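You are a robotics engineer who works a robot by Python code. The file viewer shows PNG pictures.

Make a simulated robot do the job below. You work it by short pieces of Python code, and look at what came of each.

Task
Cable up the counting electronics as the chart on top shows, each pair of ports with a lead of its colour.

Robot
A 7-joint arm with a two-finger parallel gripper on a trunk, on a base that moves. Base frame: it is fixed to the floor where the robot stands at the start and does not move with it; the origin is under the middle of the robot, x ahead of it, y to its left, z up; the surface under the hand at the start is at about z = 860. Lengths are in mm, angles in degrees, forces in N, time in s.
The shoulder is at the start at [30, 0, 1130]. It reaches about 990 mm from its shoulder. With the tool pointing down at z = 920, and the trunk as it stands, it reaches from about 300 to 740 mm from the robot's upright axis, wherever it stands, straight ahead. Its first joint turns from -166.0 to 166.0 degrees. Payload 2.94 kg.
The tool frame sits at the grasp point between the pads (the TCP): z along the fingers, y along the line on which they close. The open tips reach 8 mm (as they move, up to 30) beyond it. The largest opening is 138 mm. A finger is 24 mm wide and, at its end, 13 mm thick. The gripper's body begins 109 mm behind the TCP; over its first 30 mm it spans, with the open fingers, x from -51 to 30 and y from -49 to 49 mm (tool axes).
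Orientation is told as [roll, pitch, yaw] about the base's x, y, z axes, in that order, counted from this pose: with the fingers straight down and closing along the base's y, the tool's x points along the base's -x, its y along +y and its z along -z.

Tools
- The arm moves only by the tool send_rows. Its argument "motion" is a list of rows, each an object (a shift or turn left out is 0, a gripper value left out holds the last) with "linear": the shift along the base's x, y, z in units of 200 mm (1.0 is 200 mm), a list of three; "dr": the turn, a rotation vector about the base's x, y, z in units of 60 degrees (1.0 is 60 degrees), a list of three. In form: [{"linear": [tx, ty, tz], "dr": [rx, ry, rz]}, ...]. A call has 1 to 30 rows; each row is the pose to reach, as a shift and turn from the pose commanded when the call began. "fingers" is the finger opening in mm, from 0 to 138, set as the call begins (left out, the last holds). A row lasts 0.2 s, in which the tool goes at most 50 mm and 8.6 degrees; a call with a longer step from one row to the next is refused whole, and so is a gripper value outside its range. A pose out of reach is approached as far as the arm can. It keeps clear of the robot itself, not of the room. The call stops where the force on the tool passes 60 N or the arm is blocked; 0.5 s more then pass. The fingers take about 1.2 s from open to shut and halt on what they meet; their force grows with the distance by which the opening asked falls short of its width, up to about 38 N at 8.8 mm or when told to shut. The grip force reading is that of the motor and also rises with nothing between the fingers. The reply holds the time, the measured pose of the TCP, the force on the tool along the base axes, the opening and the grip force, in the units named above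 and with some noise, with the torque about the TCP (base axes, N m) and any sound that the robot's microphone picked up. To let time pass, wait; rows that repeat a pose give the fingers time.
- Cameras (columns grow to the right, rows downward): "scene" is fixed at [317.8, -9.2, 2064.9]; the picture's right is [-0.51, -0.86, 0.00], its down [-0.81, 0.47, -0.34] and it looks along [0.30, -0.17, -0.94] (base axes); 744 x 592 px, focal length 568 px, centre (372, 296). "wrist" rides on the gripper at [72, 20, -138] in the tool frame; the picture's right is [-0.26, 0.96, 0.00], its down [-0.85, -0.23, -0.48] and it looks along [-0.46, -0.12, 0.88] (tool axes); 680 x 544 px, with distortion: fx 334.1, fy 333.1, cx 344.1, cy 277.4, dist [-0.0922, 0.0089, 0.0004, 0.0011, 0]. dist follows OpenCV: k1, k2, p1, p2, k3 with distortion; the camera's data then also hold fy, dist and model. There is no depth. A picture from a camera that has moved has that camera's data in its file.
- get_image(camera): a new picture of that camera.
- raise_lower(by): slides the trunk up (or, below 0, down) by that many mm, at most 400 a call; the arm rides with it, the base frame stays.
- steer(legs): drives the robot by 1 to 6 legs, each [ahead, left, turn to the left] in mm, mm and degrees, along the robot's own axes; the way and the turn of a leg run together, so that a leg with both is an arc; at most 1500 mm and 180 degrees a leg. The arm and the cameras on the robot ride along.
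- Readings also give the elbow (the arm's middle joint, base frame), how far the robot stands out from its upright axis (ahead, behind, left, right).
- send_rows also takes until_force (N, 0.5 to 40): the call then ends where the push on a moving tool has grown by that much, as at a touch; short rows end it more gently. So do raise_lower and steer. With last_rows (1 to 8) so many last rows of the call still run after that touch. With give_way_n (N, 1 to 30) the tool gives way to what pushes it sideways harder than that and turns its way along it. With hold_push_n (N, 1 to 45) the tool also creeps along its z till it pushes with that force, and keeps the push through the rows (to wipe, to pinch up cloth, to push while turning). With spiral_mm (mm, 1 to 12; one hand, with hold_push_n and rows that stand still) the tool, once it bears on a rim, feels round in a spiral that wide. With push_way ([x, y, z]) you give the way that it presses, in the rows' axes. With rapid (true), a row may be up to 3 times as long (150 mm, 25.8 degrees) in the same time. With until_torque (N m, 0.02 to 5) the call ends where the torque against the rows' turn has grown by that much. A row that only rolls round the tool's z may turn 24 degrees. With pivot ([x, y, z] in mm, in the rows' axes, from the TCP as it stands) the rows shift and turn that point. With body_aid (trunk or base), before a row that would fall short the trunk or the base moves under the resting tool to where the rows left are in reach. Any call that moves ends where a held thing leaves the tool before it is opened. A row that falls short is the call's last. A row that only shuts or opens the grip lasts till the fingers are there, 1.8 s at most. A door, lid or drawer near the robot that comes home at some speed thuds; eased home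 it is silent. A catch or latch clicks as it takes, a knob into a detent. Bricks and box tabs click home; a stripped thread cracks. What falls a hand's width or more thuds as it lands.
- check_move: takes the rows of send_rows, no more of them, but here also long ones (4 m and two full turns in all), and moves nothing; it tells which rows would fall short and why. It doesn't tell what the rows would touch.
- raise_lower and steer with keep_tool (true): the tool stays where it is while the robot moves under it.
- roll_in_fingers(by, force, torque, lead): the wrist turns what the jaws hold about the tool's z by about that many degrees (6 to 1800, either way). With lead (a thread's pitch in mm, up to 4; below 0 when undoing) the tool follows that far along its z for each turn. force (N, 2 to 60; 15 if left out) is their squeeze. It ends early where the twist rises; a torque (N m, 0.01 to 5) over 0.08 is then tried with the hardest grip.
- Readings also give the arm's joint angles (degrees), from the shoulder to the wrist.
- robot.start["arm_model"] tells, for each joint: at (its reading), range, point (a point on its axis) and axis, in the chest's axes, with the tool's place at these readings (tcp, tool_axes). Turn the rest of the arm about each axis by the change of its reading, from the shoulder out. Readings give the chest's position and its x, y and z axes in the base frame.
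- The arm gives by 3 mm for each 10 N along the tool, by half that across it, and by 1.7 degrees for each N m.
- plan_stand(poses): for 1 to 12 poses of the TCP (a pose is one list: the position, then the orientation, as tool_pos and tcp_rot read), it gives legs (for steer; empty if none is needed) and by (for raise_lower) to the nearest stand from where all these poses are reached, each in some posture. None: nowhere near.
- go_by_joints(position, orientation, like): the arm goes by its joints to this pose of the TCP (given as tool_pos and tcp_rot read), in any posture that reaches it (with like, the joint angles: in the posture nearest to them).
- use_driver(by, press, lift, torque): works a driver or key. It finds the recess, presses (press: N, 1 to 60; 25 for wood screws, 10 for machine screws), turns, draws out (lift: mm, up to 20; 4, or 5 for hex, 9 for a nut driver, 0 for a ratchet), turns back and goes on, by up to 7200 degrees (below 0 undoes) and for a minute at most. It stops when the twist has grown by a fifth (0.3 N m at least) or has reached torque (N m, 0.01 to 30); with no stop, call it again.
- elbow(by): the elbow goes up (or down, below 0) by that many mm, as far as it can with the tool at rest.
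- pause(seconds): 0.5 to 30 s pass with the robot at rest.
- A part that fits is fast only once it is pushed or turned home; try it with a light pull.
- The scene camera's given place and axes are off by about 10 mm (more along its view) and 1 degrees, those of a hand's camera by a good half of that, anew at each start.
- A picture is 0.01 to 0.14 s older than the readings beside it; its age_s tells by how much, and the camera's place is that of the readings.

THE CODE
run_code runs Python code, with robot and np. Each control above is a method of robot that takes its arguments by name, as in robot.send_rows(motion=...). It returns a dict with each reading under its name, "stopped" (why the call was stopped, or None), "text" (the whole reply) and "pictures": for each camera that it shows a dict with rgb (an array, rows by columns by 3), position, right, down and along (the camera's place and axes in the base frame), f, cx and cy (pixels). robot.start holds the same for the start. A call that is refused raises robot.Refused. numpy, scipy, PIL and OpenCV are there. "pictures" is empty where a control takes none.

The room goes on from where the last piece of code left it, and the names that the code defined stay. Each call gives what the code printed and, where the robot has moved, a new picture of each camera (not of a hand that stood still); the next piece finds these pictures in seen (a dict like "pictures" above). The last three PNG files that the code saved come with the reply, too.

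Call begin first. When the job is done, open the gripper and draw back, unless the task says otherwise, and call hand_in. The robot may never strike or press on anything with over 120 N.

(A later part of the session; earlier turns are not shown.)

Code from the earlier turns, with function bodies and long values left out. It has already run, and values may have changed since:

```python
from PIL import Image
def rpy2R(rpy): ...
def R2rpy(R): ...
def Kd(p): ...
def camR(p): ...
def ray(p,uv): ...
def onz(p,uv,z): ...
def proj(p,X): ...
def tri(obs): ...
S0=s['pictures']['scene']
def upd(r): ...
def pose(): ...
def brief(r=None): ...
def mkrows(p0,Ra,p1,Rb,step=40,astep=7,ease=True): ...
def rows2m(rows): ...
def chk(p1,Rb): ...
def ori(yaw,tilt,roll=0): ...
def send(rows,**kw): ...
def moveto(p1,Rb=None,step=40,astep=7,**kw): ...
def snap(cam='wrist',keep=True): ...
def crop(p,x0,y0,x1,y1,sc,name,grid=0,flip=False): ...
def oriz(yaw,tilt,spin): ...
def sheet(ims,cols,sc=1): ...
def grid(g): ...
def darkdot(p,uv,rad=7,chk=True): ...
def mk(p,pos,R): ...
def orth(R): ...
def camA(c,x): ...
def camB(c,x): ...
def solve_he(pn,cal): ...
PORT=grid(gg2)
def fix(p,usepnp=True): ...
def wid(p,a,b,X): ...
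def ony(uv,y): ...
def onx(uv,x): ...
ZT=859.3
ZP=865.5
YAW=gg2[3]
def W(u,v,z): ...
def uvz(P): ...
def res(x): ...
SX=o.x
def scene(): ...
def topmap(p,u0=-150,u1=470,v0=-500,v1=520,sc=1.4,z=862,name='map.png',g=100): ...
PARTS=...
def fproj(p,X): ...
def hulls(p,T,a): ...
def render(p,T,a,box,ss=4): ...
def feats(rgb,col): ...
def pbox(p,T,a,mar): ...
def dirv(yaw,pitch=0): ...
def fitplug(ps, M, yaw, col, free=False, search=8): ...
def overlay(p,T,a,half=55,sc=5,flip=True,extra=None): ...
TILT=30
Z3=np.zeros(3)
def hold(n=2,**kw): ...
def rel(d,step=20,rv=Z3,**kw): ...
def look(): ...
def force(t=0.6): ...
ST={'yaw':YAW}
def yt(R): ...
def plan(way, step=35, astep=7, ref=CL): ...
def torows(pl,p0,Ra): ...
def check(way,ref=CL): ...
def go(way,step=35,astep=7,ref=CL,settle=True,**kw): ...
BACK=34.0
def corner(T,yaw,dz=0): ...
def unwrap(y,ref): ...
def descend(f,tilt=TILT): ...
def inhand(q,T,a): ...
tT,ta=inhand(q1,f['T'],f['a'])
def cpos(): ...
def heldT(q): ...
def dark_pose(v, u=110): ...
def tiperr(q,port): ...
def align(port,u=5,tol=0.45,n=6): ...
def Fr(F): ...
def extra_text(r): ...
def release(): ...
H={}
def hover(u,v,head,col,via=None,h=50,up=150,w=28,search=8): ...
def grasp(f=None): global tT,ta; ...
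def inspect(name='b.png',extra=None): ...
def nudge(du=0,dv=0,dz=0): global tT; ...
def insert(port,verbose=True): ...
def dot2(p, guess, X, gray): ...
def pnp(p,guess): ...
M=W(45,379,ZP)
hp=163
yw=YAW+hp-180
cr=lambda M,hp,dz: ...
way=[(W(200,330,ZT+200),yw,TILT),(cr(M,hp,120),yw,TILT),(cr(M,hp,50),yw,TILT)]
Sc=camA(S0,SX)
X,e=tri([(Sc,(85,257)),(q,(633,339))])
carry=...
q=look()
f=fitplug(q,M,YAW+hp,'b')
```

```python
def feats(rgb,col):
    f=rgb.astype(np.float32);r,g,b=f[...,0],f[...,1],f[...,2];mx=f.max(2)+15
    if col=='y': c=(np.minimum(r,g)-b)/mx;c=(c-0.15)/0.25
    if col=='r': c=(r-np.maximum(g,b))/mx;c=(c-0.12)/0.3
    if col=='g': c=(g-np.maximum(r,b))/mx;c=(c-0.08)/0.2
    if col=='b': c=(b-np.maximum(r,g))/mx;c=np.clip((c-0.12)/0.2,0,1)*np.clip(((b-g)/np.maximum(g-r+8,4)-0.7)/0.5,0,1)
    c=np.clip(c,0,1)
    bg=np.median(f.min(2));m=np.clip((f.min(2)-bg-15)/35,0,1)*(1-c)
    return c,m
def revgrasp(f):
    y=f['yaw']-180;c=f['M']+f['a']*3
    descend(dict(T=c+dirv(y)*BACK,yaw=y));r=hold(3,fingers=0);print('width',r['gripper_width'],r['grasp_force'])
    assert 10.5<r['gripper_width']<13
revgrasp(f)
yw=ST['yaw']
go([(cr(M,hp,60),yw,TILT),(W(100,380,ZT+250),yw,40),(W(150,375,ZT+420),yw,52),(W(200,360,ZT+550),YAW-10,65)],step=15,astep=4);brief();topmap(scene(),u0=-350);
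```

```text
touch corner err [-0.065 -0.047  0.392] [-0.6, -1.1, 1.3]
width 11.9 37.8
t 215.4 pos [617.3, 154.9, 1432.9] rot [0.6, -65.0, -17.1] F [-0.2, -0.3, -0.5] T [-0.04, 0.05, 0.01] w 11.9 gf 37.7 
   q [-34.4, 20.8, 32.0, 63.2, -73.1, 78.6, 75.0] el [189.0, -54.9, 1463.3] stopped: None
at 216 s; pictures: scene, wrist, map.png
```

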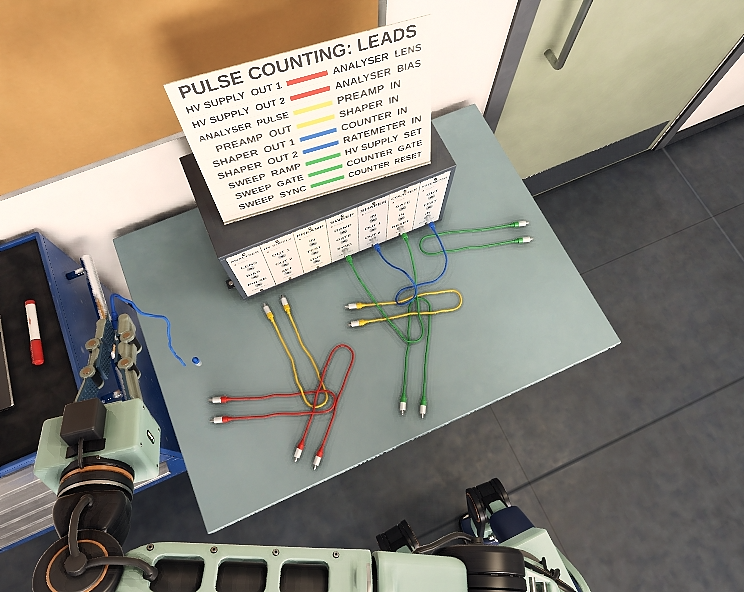

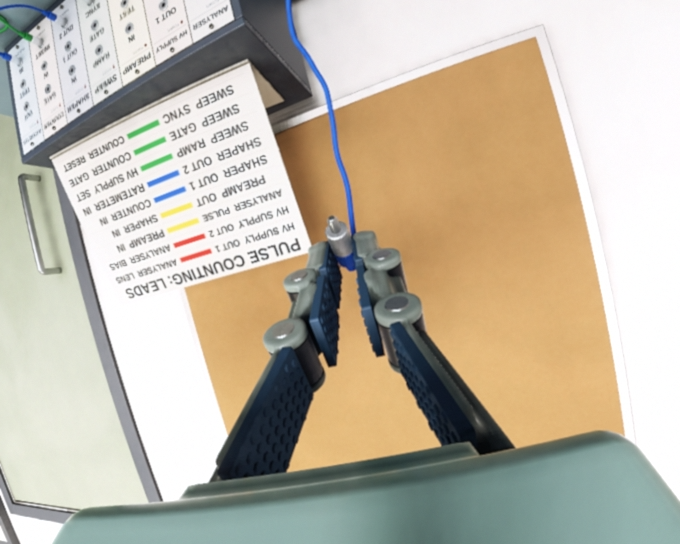

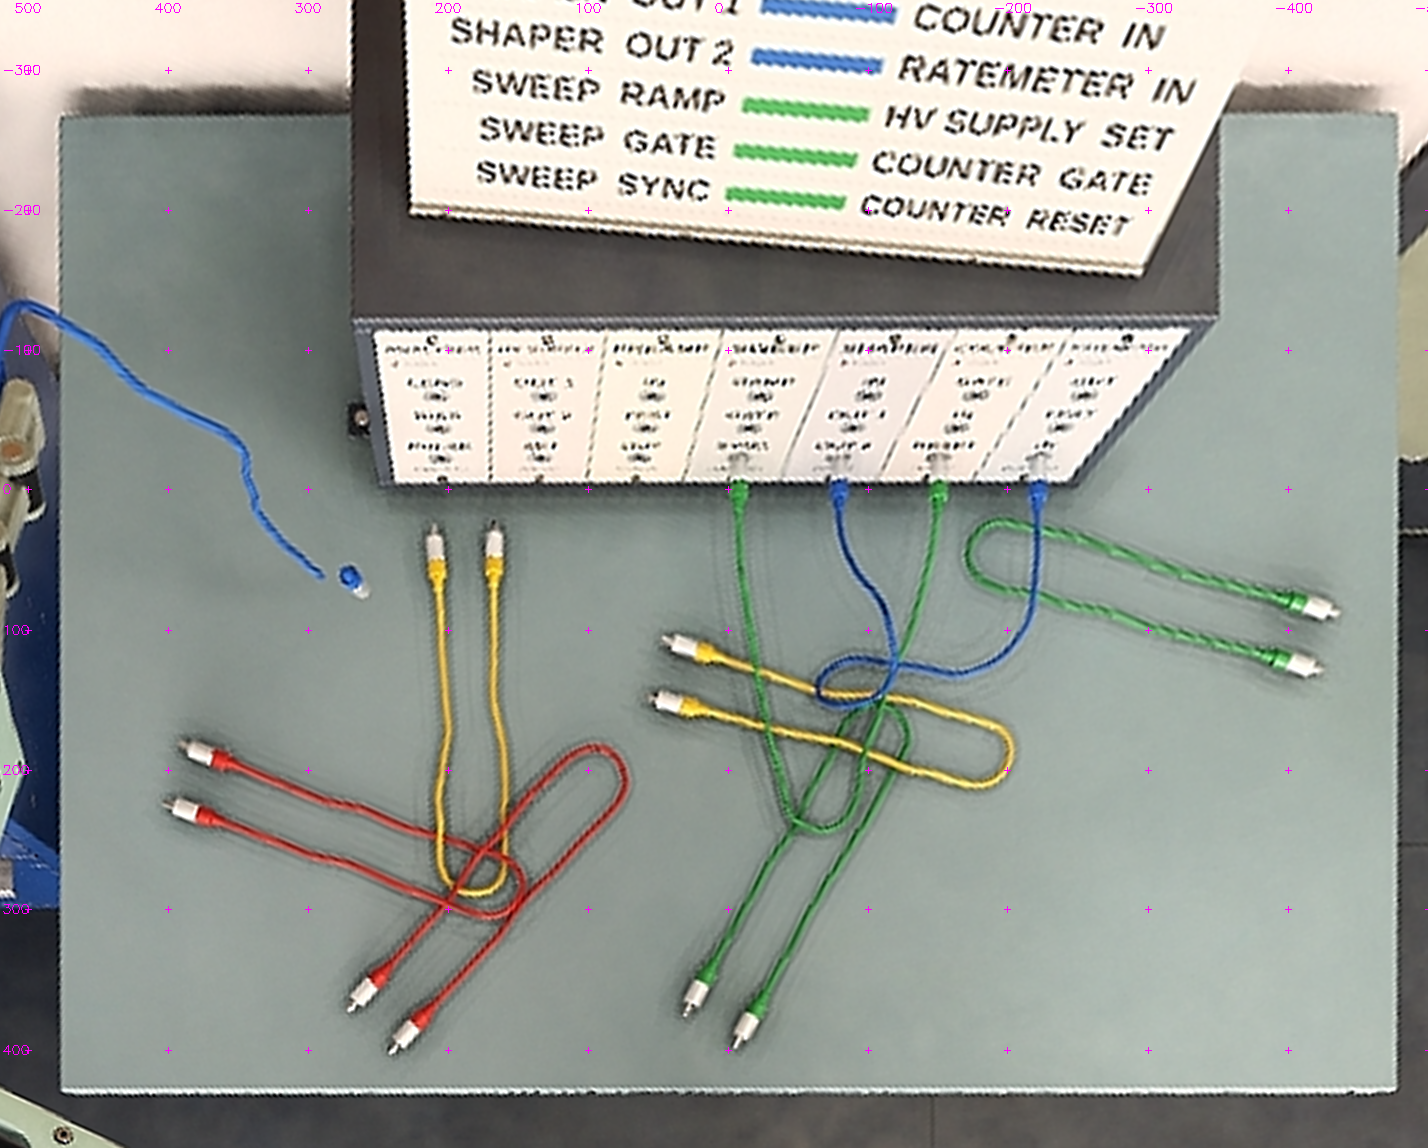

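```python
ims=[]
for i in range(6):
    upd(robot.pause(seconds=1.3));ims.append(crop(scene(),100,280,260,420,3,None))
Image.fromarray(sheet(ims,3)).save('a.png');brief()
```

```text
t 229.7 pos [617.5, 154.9, 1432.7] rot [0.8, -65.0, -17.3] F [-0.4, 0.1, -0.5] T [0.0, -0.01, -0.01] w 11.9 gf 38.1 
   q [-34.3, 20.8, 32.0, 63.3, -73.1, 78.6, 75.0] el [189.0, -54.9, 1463.3] stopped: None
at 230 s; pictures: scene, wrist, a.png
```

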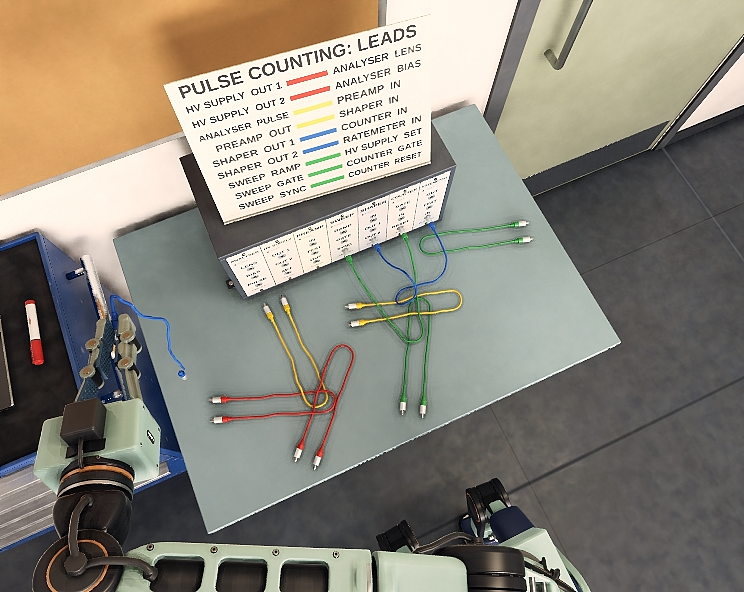

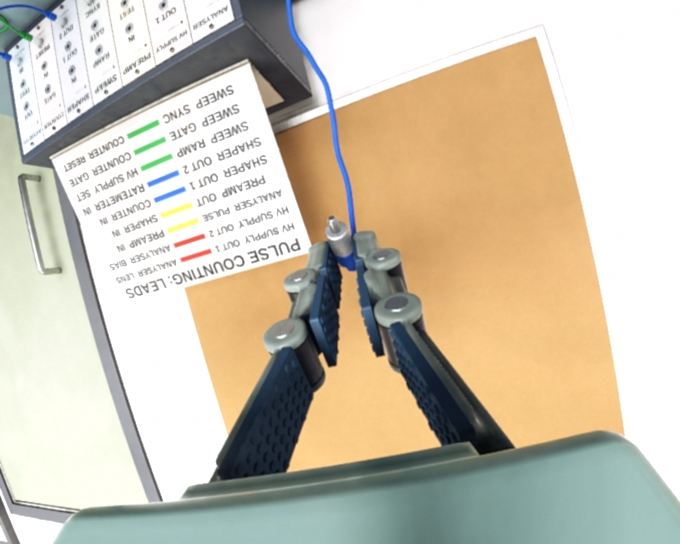

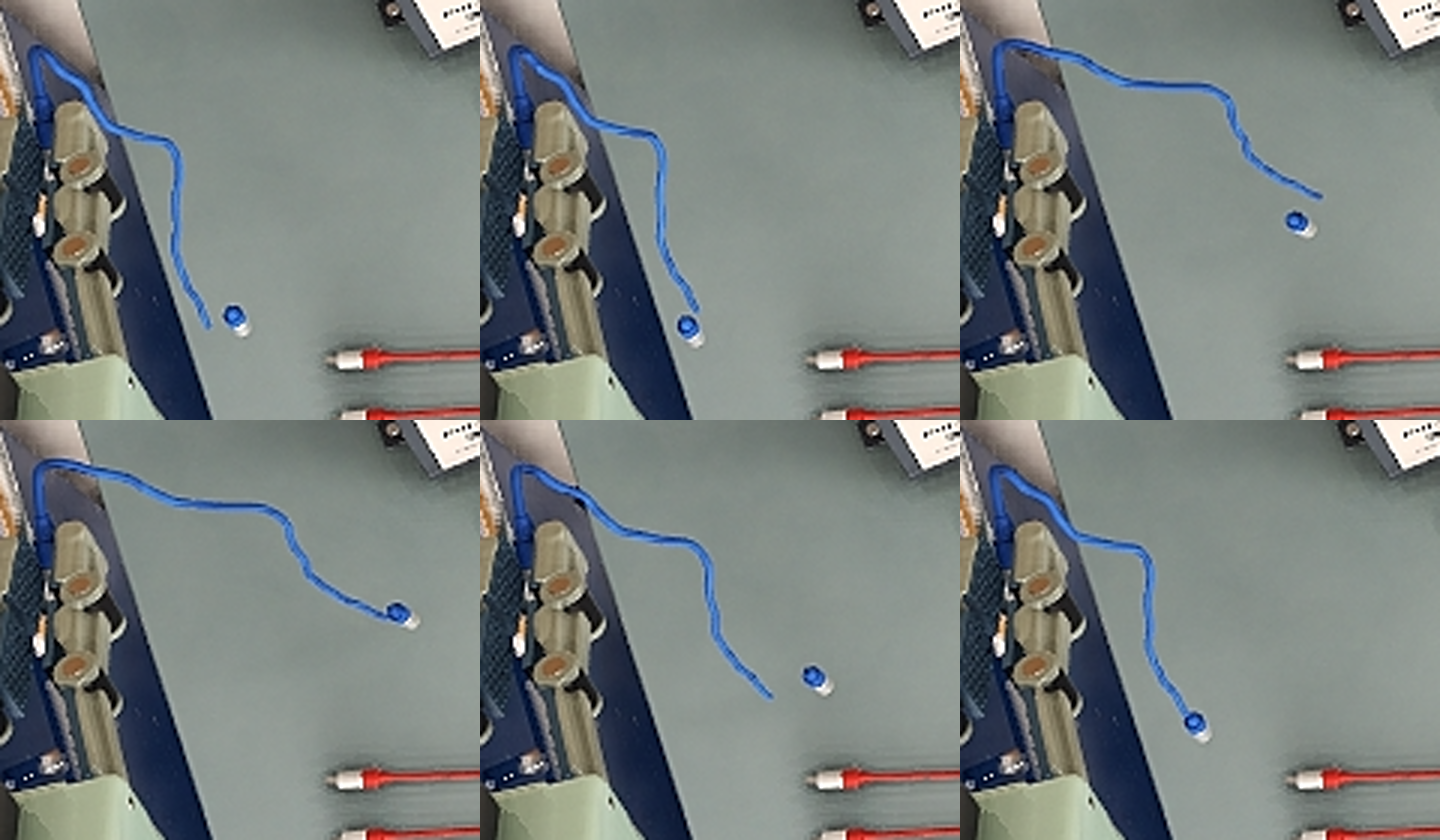

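```python
way=[(W(270,250,ZT+560),YAW-20,60),(W(300,0,ZT+560),YAW-50,55),(W(300,-290,ZT+560),YAW-90,52)]
lay=[(W(300,-285,ZT+470),YAW-90,45),(W(300,-180,ZT+300),YAW-90,35),(W(295,30,ZT+100),YAW-90,30),(W(295,70,ZT+25),YAW-90,30)]
print(check(way+lay))
go(way,step=15,astep=4);upd(robot.pause(seconds=1))
a=topmap(scene(),sc=1,name=None)
go(lay[:1],step=8);b=topmap(scene(),sc=1,name=None)
go(lay[1:],step=15);brief()
Image.fromarray(np.vstack([a,b])).save('a.png');topmap(scene());
```

```text
every row is in reach
t 259.1 pos [512.9, -123.2, 917.1] rot [0.2, -29.7, -96.4] F [-1.3, -0.1, 0.1] T [0.03, -0.01, -0.01] w 11.9 gf 37.9 
   q [-17.0, 37.5, 10.0, 103.5, -38.5, 60.1, 141.7] el [300.7, -93.7, 1399.8] stopped: None
at 260 s; pictures: scene, wrist, a.png, map.png
```

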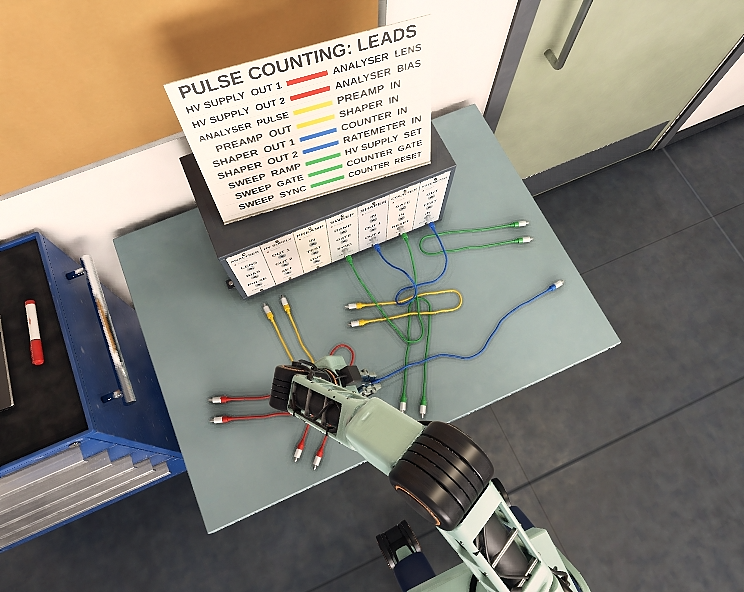

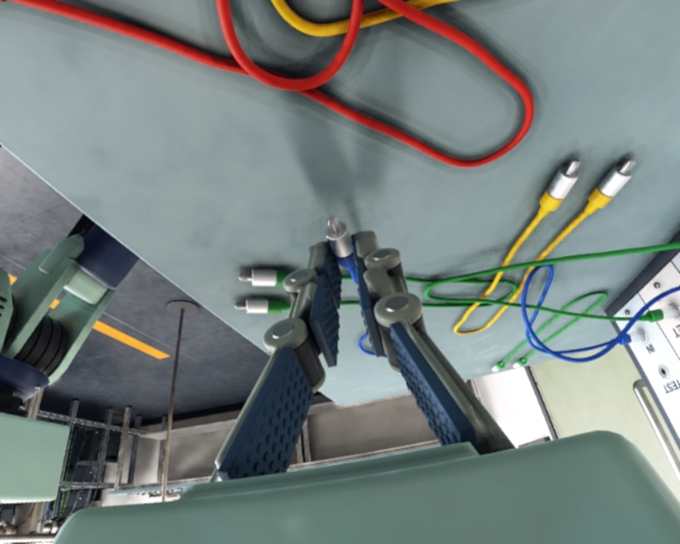

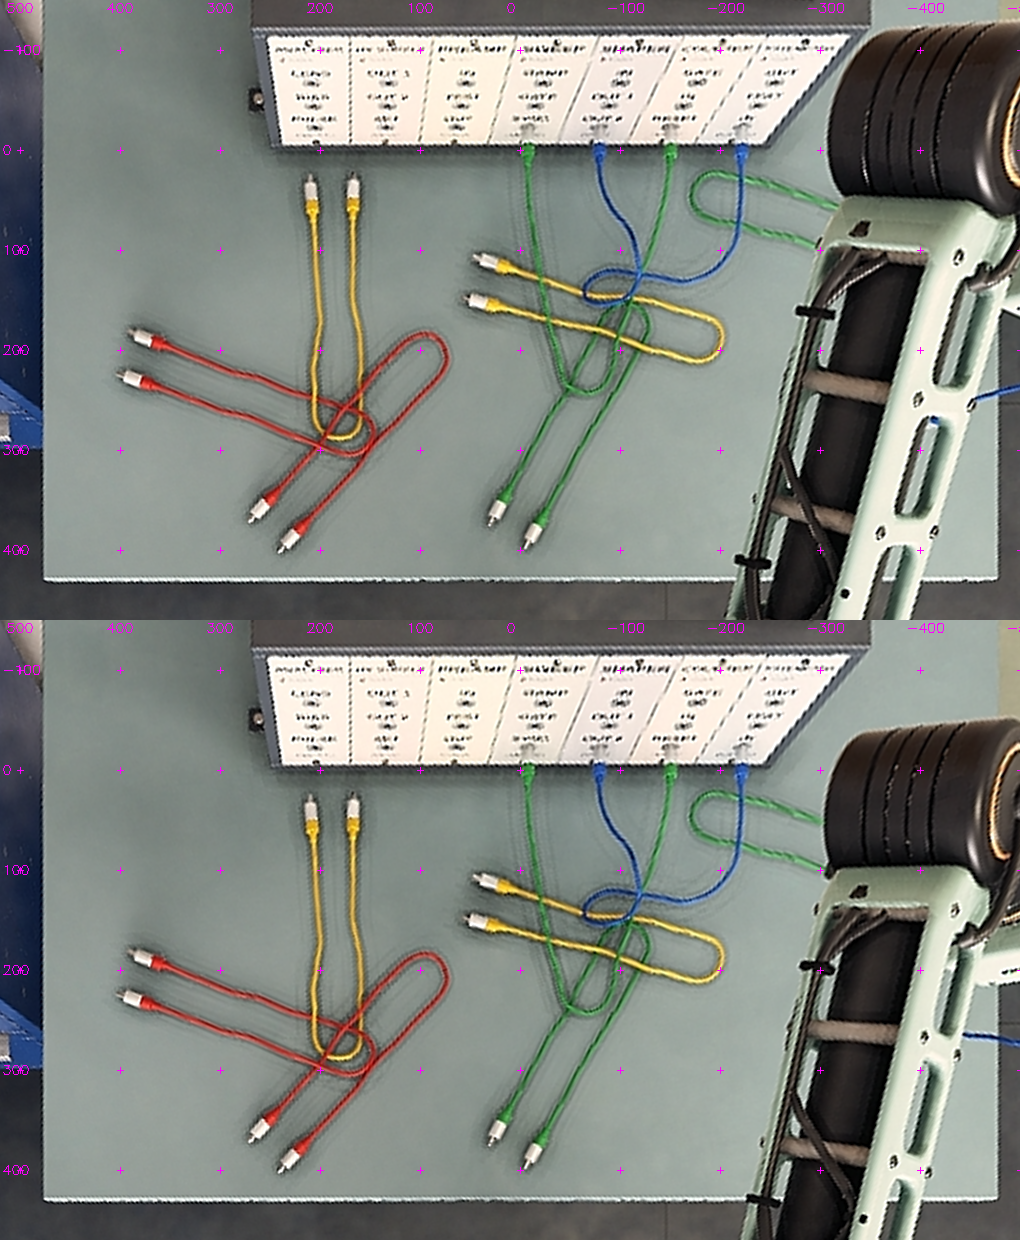

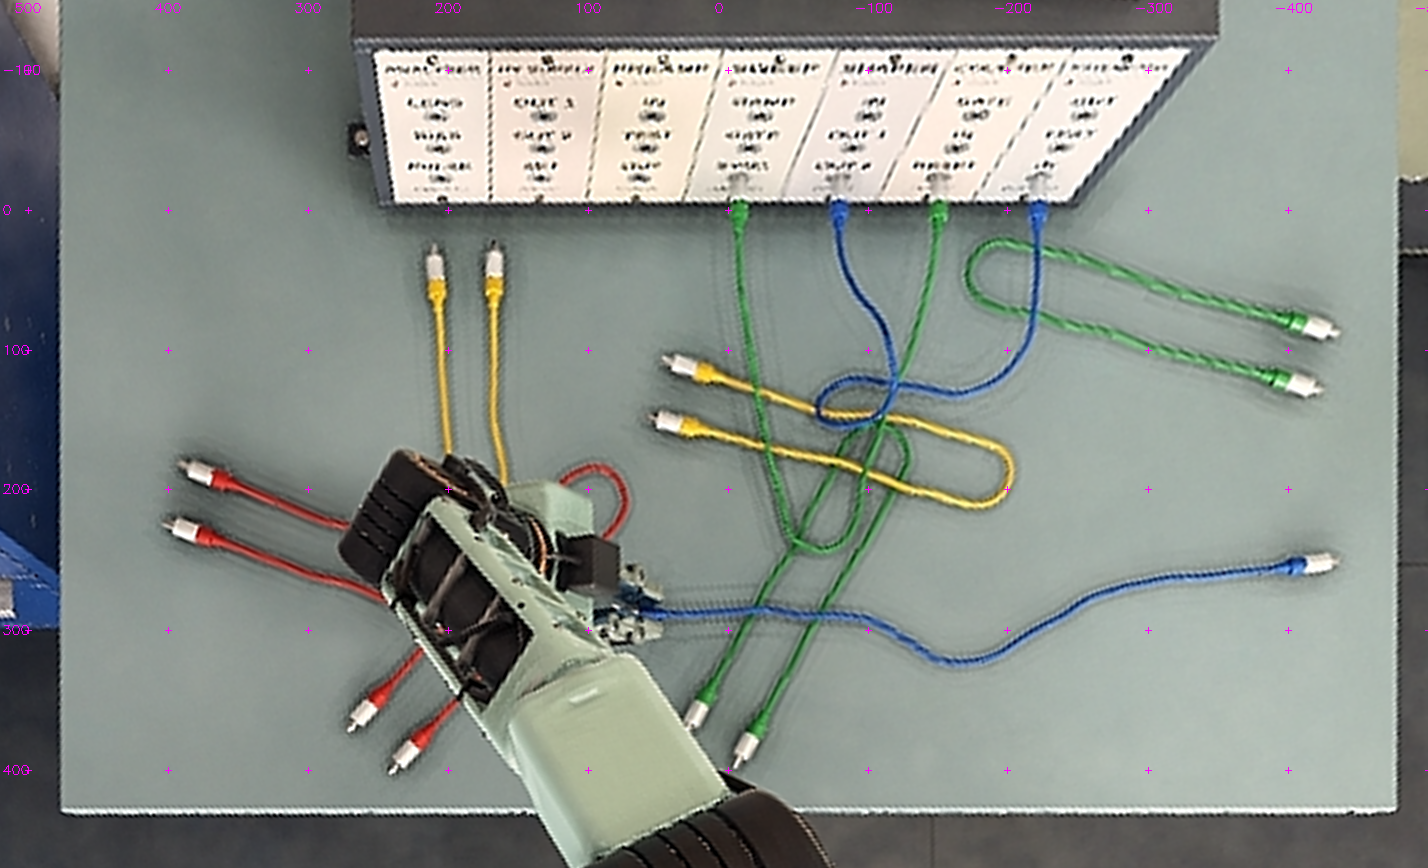

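```python
def setdown():
    c=cpos();rel([0,0,ZT+7-c[2]],step=8)
    r=upd(robot.send_rows(motion=rows2m([(np.array([0,0,-(i+1.)]),Z3) for i in range(9)]),until_force=2.5))
    print('down',uvz(cpos()),r['stopped'] is not None)
    rel([0,0,1]);hold(3,fingers=28);rel([0,0,50],step=15)
setdown()
f=hover(295,67,90,'b',via=[(W(295,70,ZT+150),YAW-90,TILT),(W(295,66,ZT+170),YAW,TILT)])
```

```text
down [293.514  70.23  858.996] True
Traceback (most recent call last):
  File "code40", line 7, in <module>
    f=hover(295,67,90,'b',via=[(W(295,70,ZT+150),YAW-90,TILT),(W(295,66,ZT+170),YAW,TILT)])
  File "code28", line 6, in hover
    if 'every row' not in t: raise RuntimeError(t)
                             ^^^^^^^^^^^^^^^^^^^^^
RuntimeError: would fall short: row 16, 17, 18, 19 (row 16: joint 6, 7 at its end (1 is at the shoulder); short by 1.0 mm and 56.0 degrees; another posture of the arm reaches the last pose; with body_aid the robot looks for a place from which the rows are in reach)
at 266 s; pictures: scene, wrist
```

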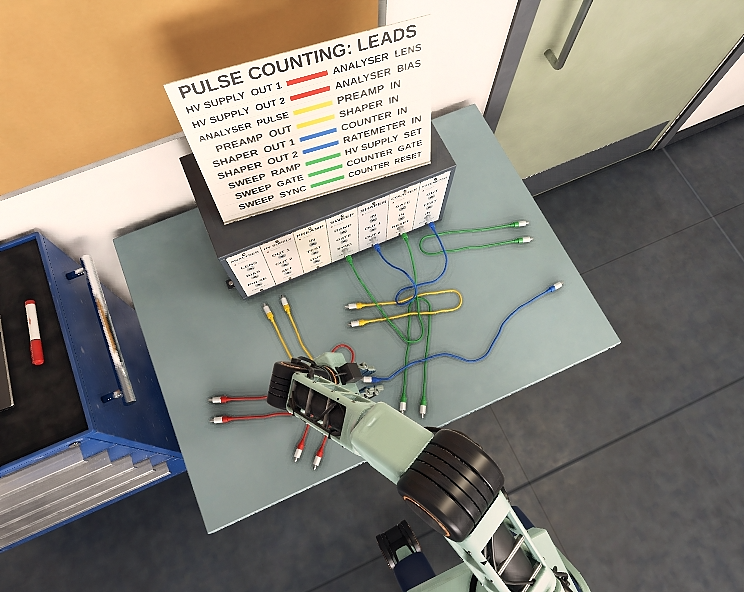

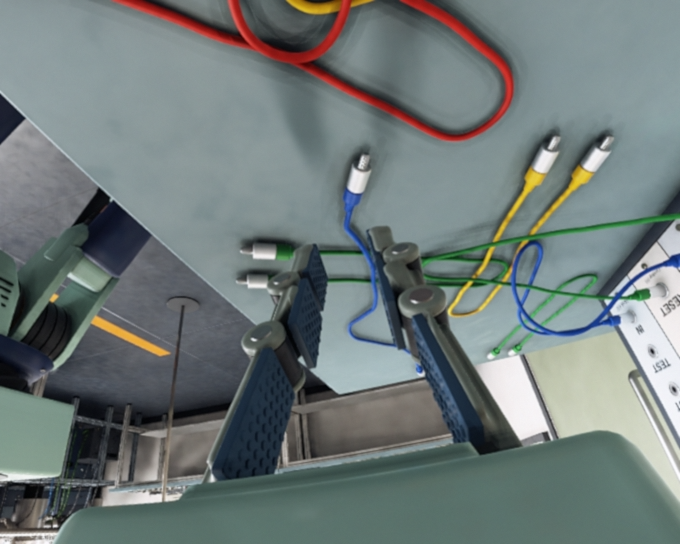

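```python
q=look();M=onz(q,[(356,190)],ZP)[0];f=fitplug(q,M,YAW+105,'b');print(uvz(f['M']),f['yaw']-YAW,f['q'])
m=uvz(f['M'])
f=hover(m[0],m[1],f['yaw']-YAW,'b',via=[(W(295,70,ZT+130),YAW-80,10),(W(285,66,ZT+150),YAW+60,8)])
```

```text
[275.663  58.058 865.5  ] 62.21492081152084 0.6213317712489751
code16:61: RuntimeWarning: invalid value encountered in scalar divide
  return dict(T=T,a=a,M=T-a*26.4,yaw=np.degrees(np.arctan2(a[1],a[0])),pitch=np.degrees(np.arcsin(a[2])),q=-best.fun/ar)
plug [210.726 105.958 865.5  ] -16.5 q nan joints [55.8, 37.1, 54.2, 121.8, -1.1, 24.2, -71.6]
at 274 s; pictures: scene, wrist, a.png
```

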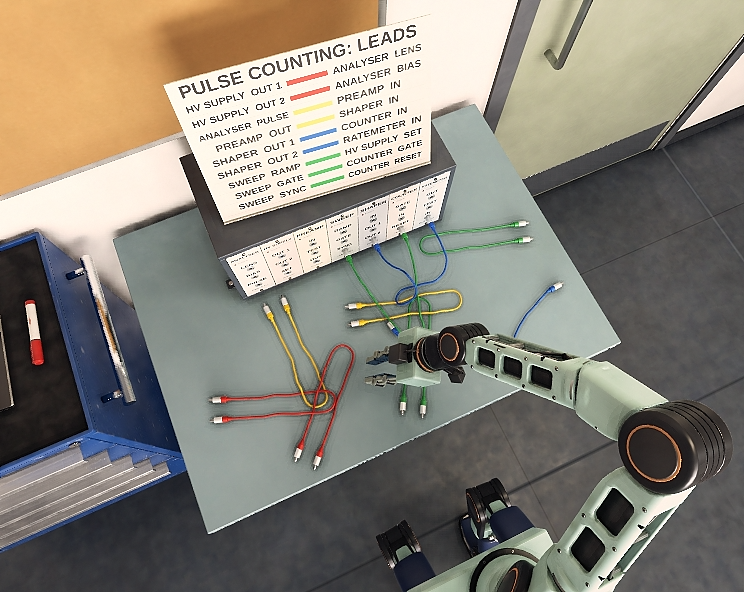

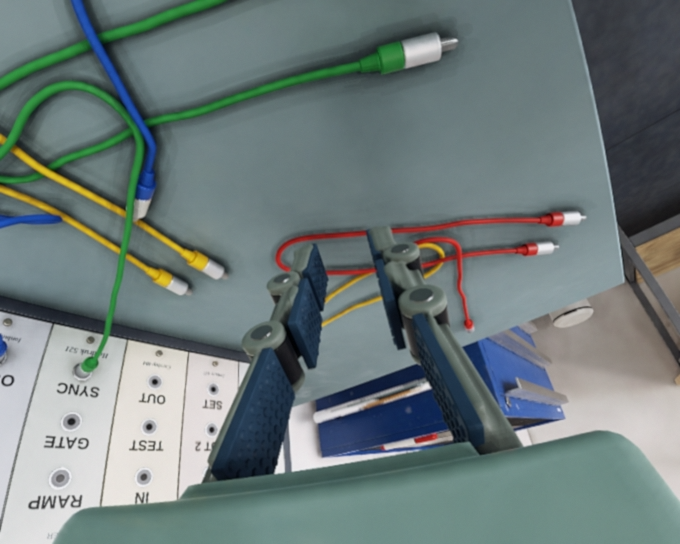

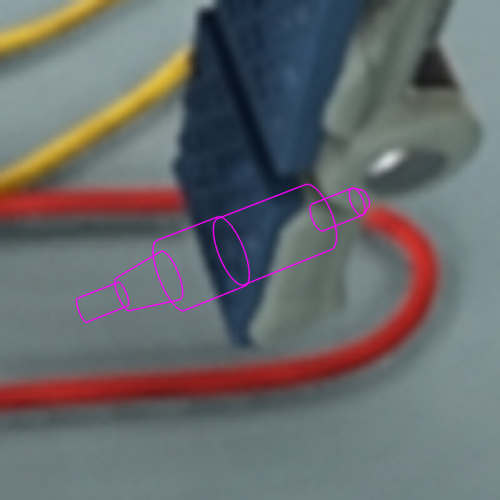

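```python
qa=look()
go([(W(290,20,ZT+140),YAW+30,15)]);upd(robot.pause(seconds=1.5))
q=look();topmap(q,u0=-50,u1=430,v0=-480,v1=200,sc=2,name='b.png',g=50);
```

```text
at 282 s; pictures: scene, wrist, b.png
```

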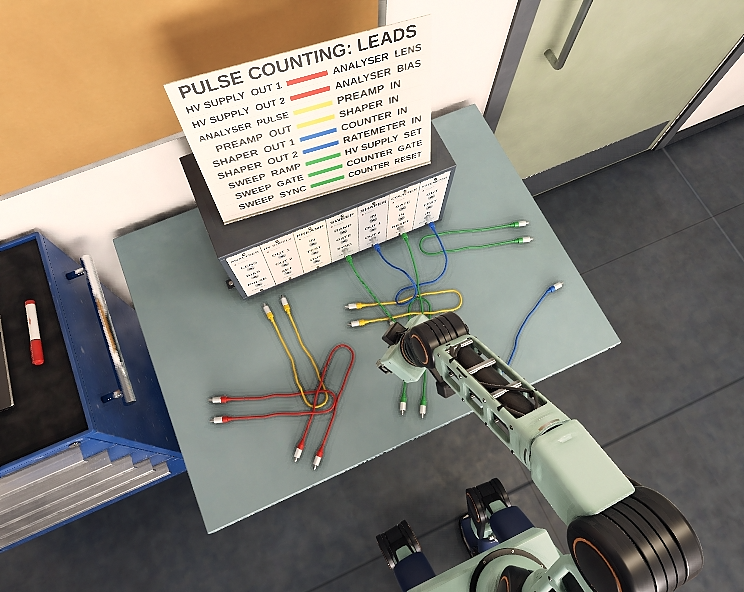

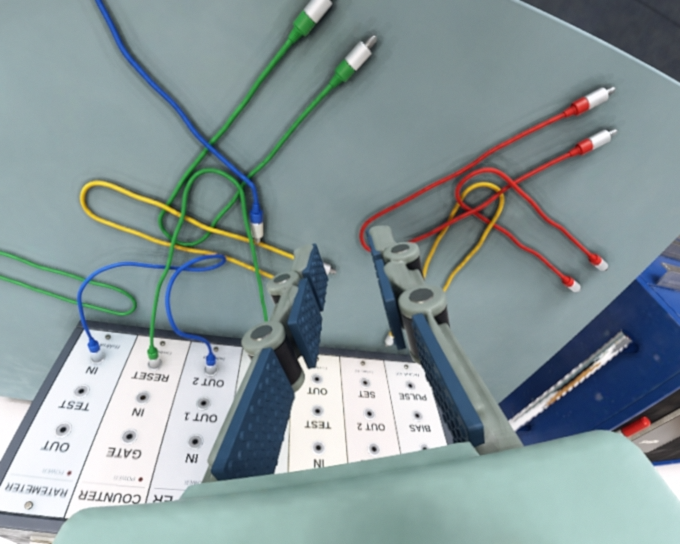

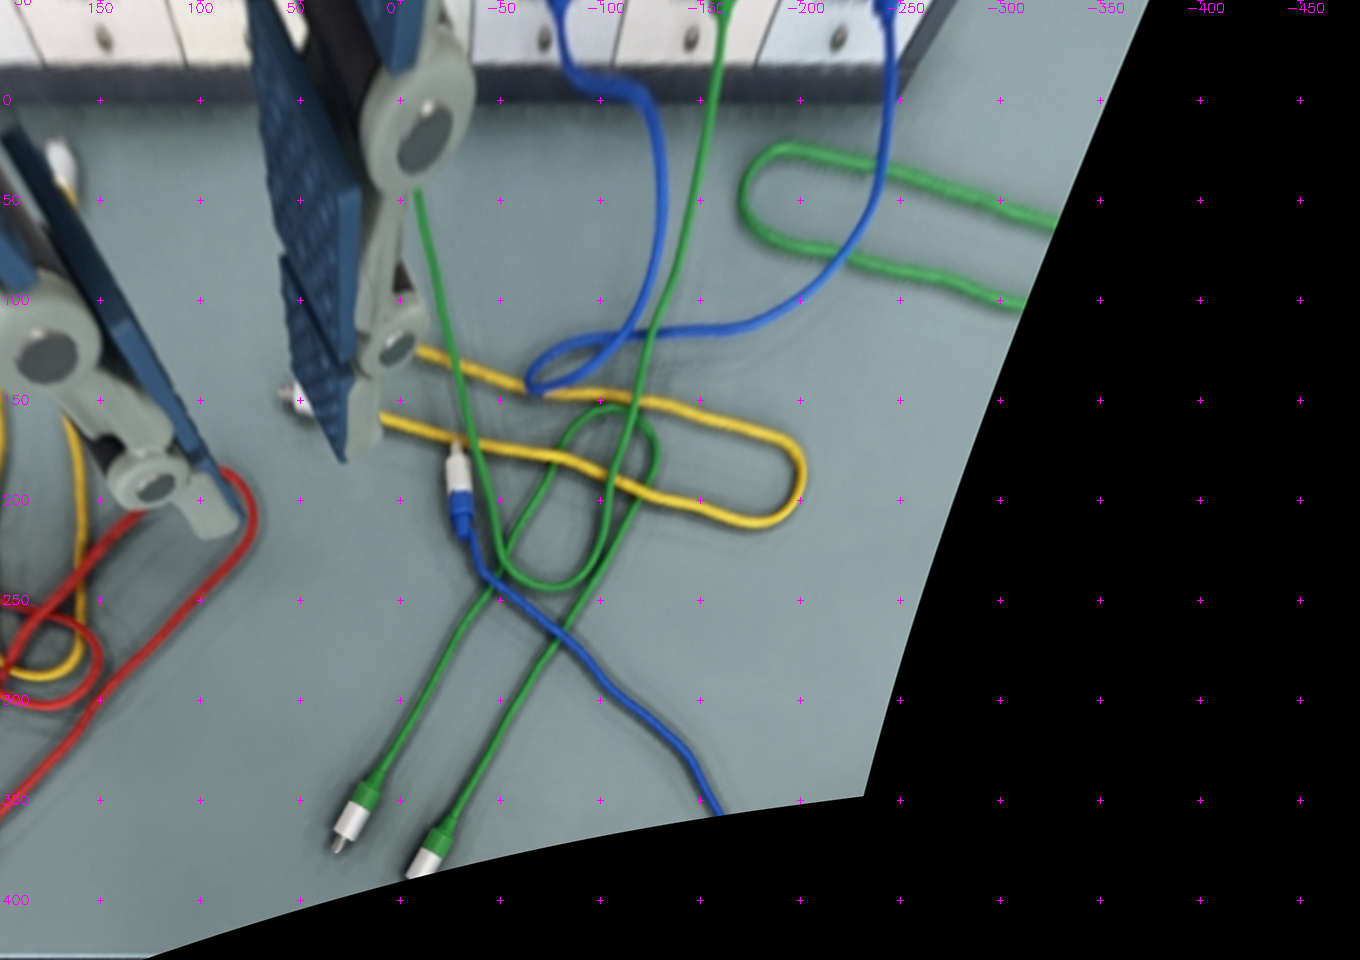

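```python
go([(W(280,-150,ZT+180),YAW-20,8)],settle=False)
Sn=scene();topmap(Sn)
f=hover(256,-410,-80,'b',via=[(W(270,-300,ZT+170),YAW-60,15)],search=14)
```

```text
plug [ 258.536 -405.794  865.5  ] -83.0 q 0.72 joints [23.7, 39.9, -8.9, 93.9, -34.0, 31.7, 77.5]
at 294 s; pictures: scene, wrist, map.png, a.png
```

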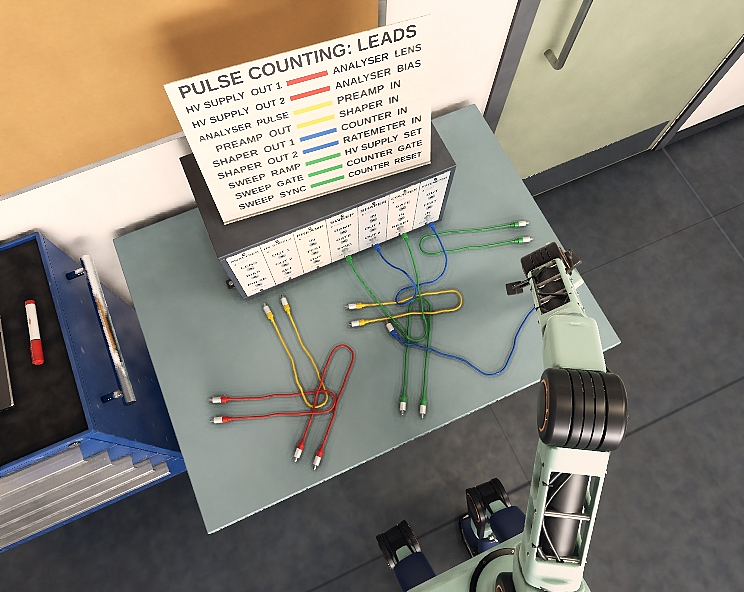

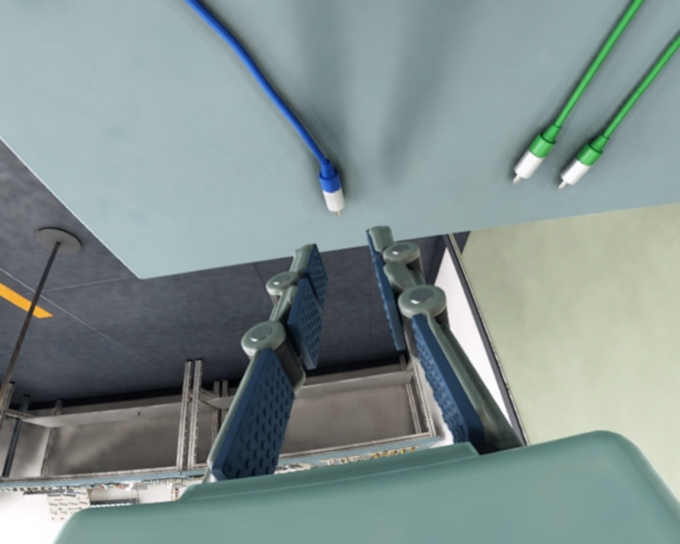

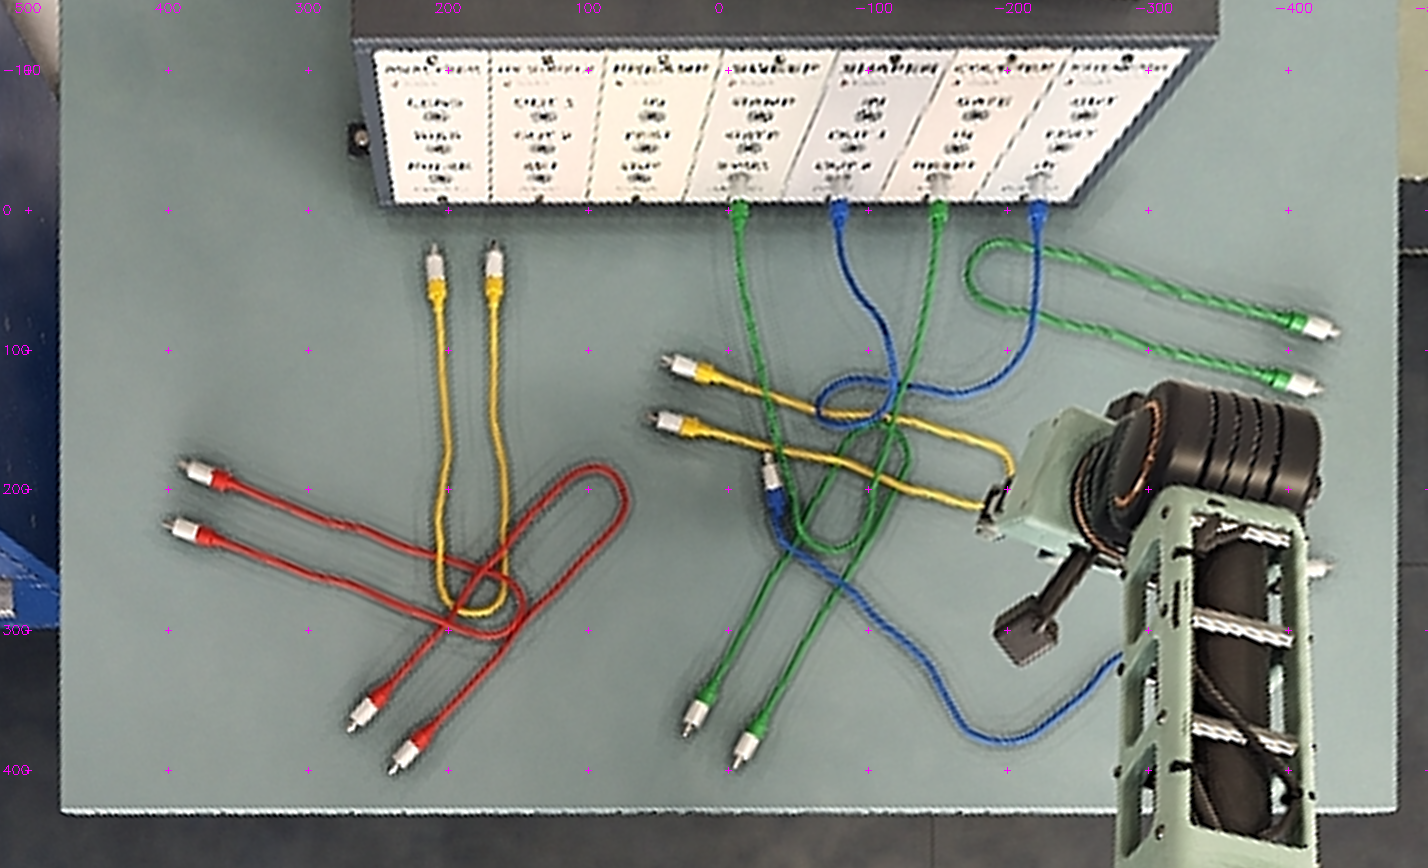

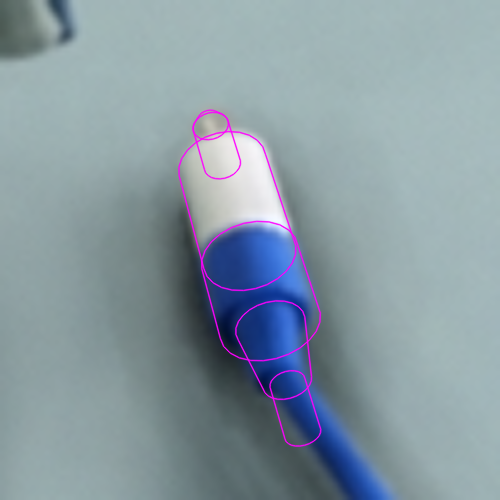

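```python
print('pole foot',onz(H['q'],[(58,240)],0))
PARTS[-1]=(46.6,49,2.1,2.1,3)
q=look();f2=fitplug(q,f['M'],f['yaw'],'b',search=0);print(uvz(f2['M']),f2['yaw']-YAW,f2['q']);f2['col']='b'
grasp(f2)
c=uvz(cpos())
way=[(W(c[0],c[1],ZT+100),ST['yaw'],TILT),(W(340,-480,ZT+200),YAW-90,TILT),(W(390,-580,ZT+250),YAW-95,TILT)]
print(check(way));go(way,step=15);upd(robot.pause(seconds=1));brief();topmap(scene());
```

```text
pole foot [[ -786.738 -1295.223     0.   ]]
[ 258.463 -405.458  865.5  ] -84.83081981548975 0.8238817621930601
touch corner err [ 1.282 -0.421 -0.173] [0.2, 0.1, 0.5]
width 12.3 38.3 [0.8, 0.8, -0.3]
in hand [-20.32   -1.324  41.254] [-0.865 -0.001  0.502]
every row is in reach
t 308.0 pos [345.6, -759.9, 1141.9] rot [-0.1, -30.3, -101.5] F [-0.4, 0.7, -0.3] T [-0.01, 0.02, -0.01] w 12.3 gf 37.7 
   q [45.2, 33.2, -8.8, 69.6, -18.8, 56.5, 51.1] el [195.6, -321.1, 1418.5] stopped: None
at 308 s; pictures: scene, wrist, a.png, map.png
```

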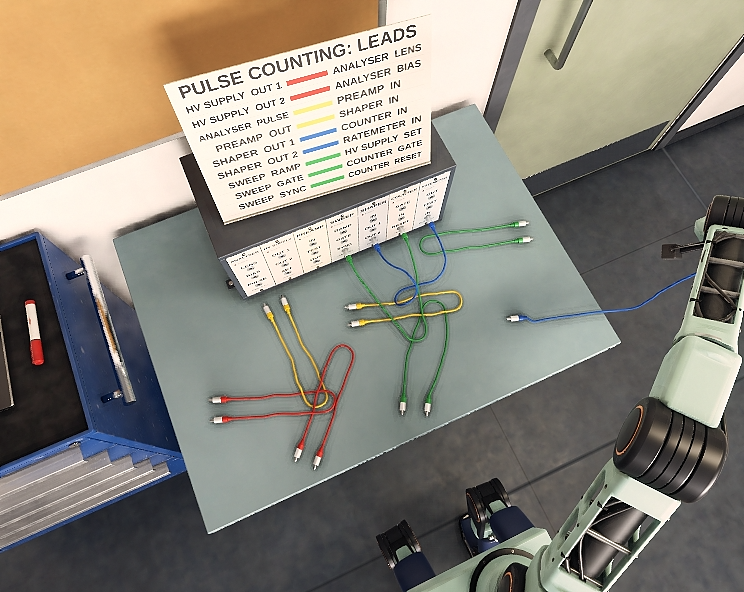

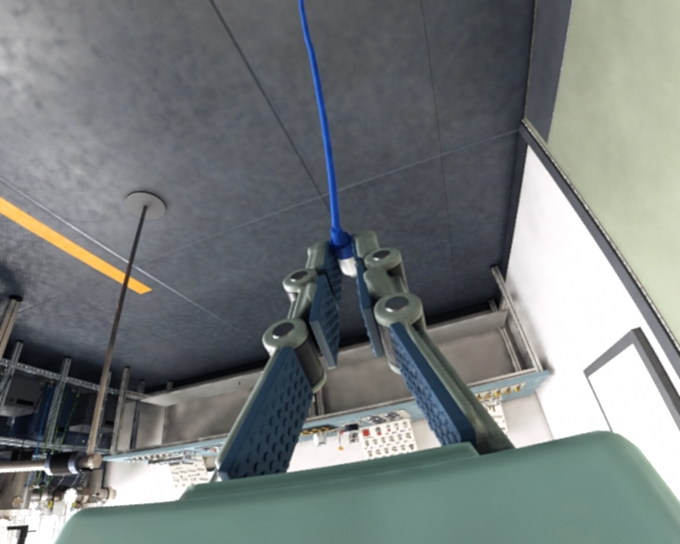

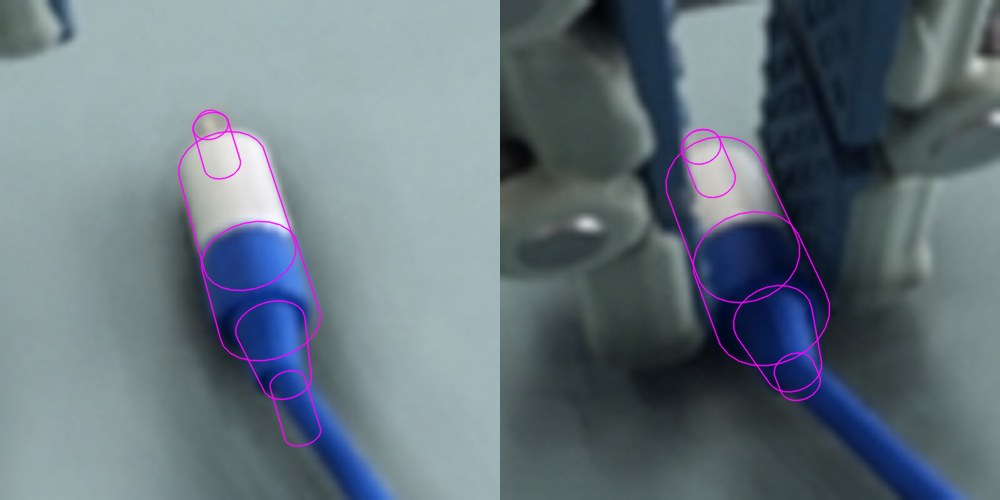

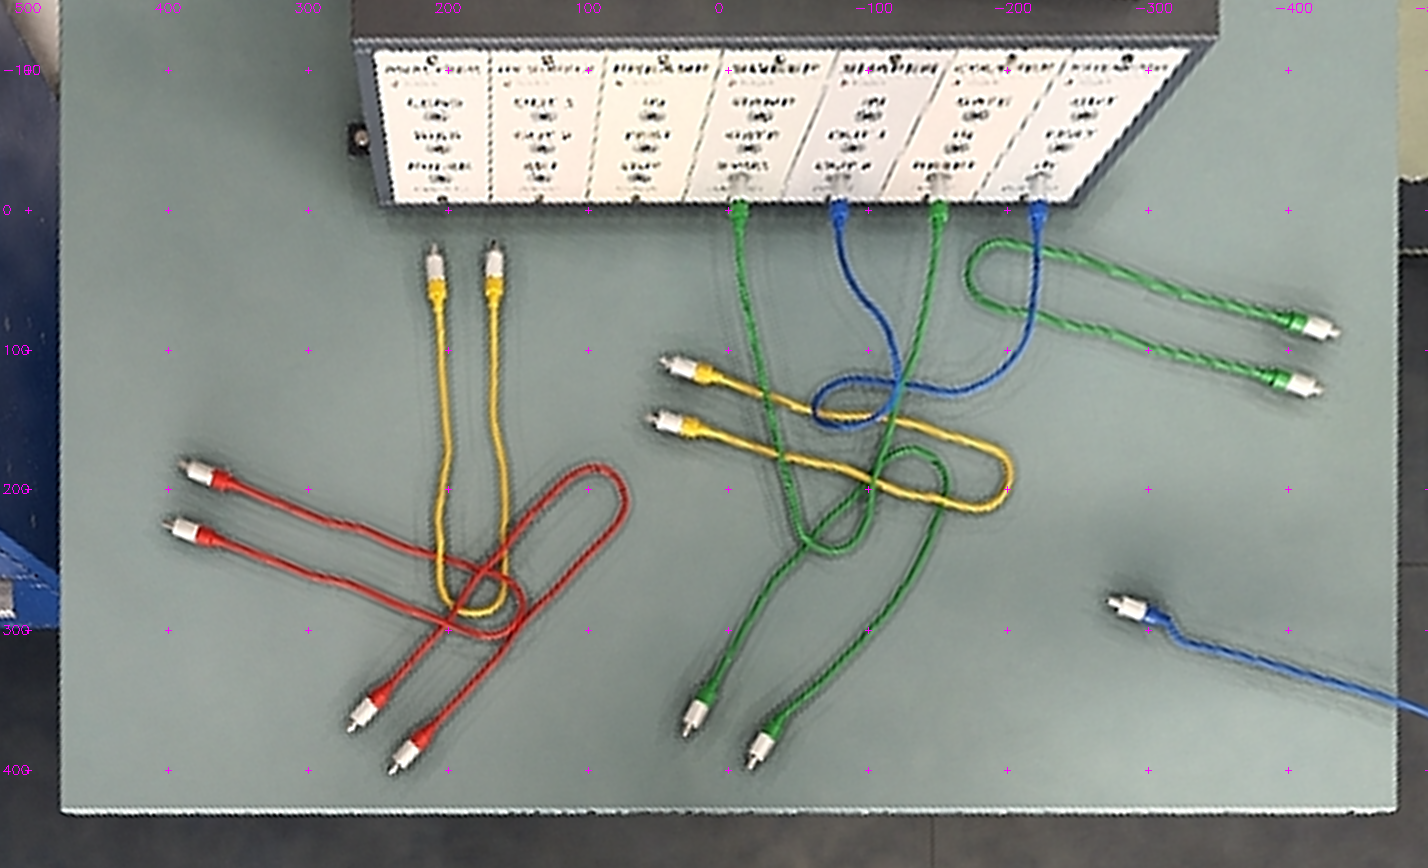

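```python
way=[(W(350,-400,ZT+280),YAW-60,25),(W(300,-230,ZT+260),YAW-20,25),(W(200,-90,ZT+170),YAW,TILT)]
print(check(way));go(way,step=18,astep=5,settle=False)
go([(dark_pose(-68,170),YAW,TILT)],ref=tT,step=20);q=inspect();brief();topmap(scene());
```

```text
every row is in reach
t 316.6 pos [584.2, -275.4, 997.4] rot [0.0, -30.0, -6.2] F [-0.2, 0.3, -1.4] T [0.02, 0.04, 0.02] w 12.3 gf 37.6 
   q [25.9, 18.8, 17.9, 119.6, -1.8, 12.7, -9.0] el [189.3, -216.6, 1465.3] stopped: None
at 317 s; pictures: scene, wrist, b.png, map.png
```

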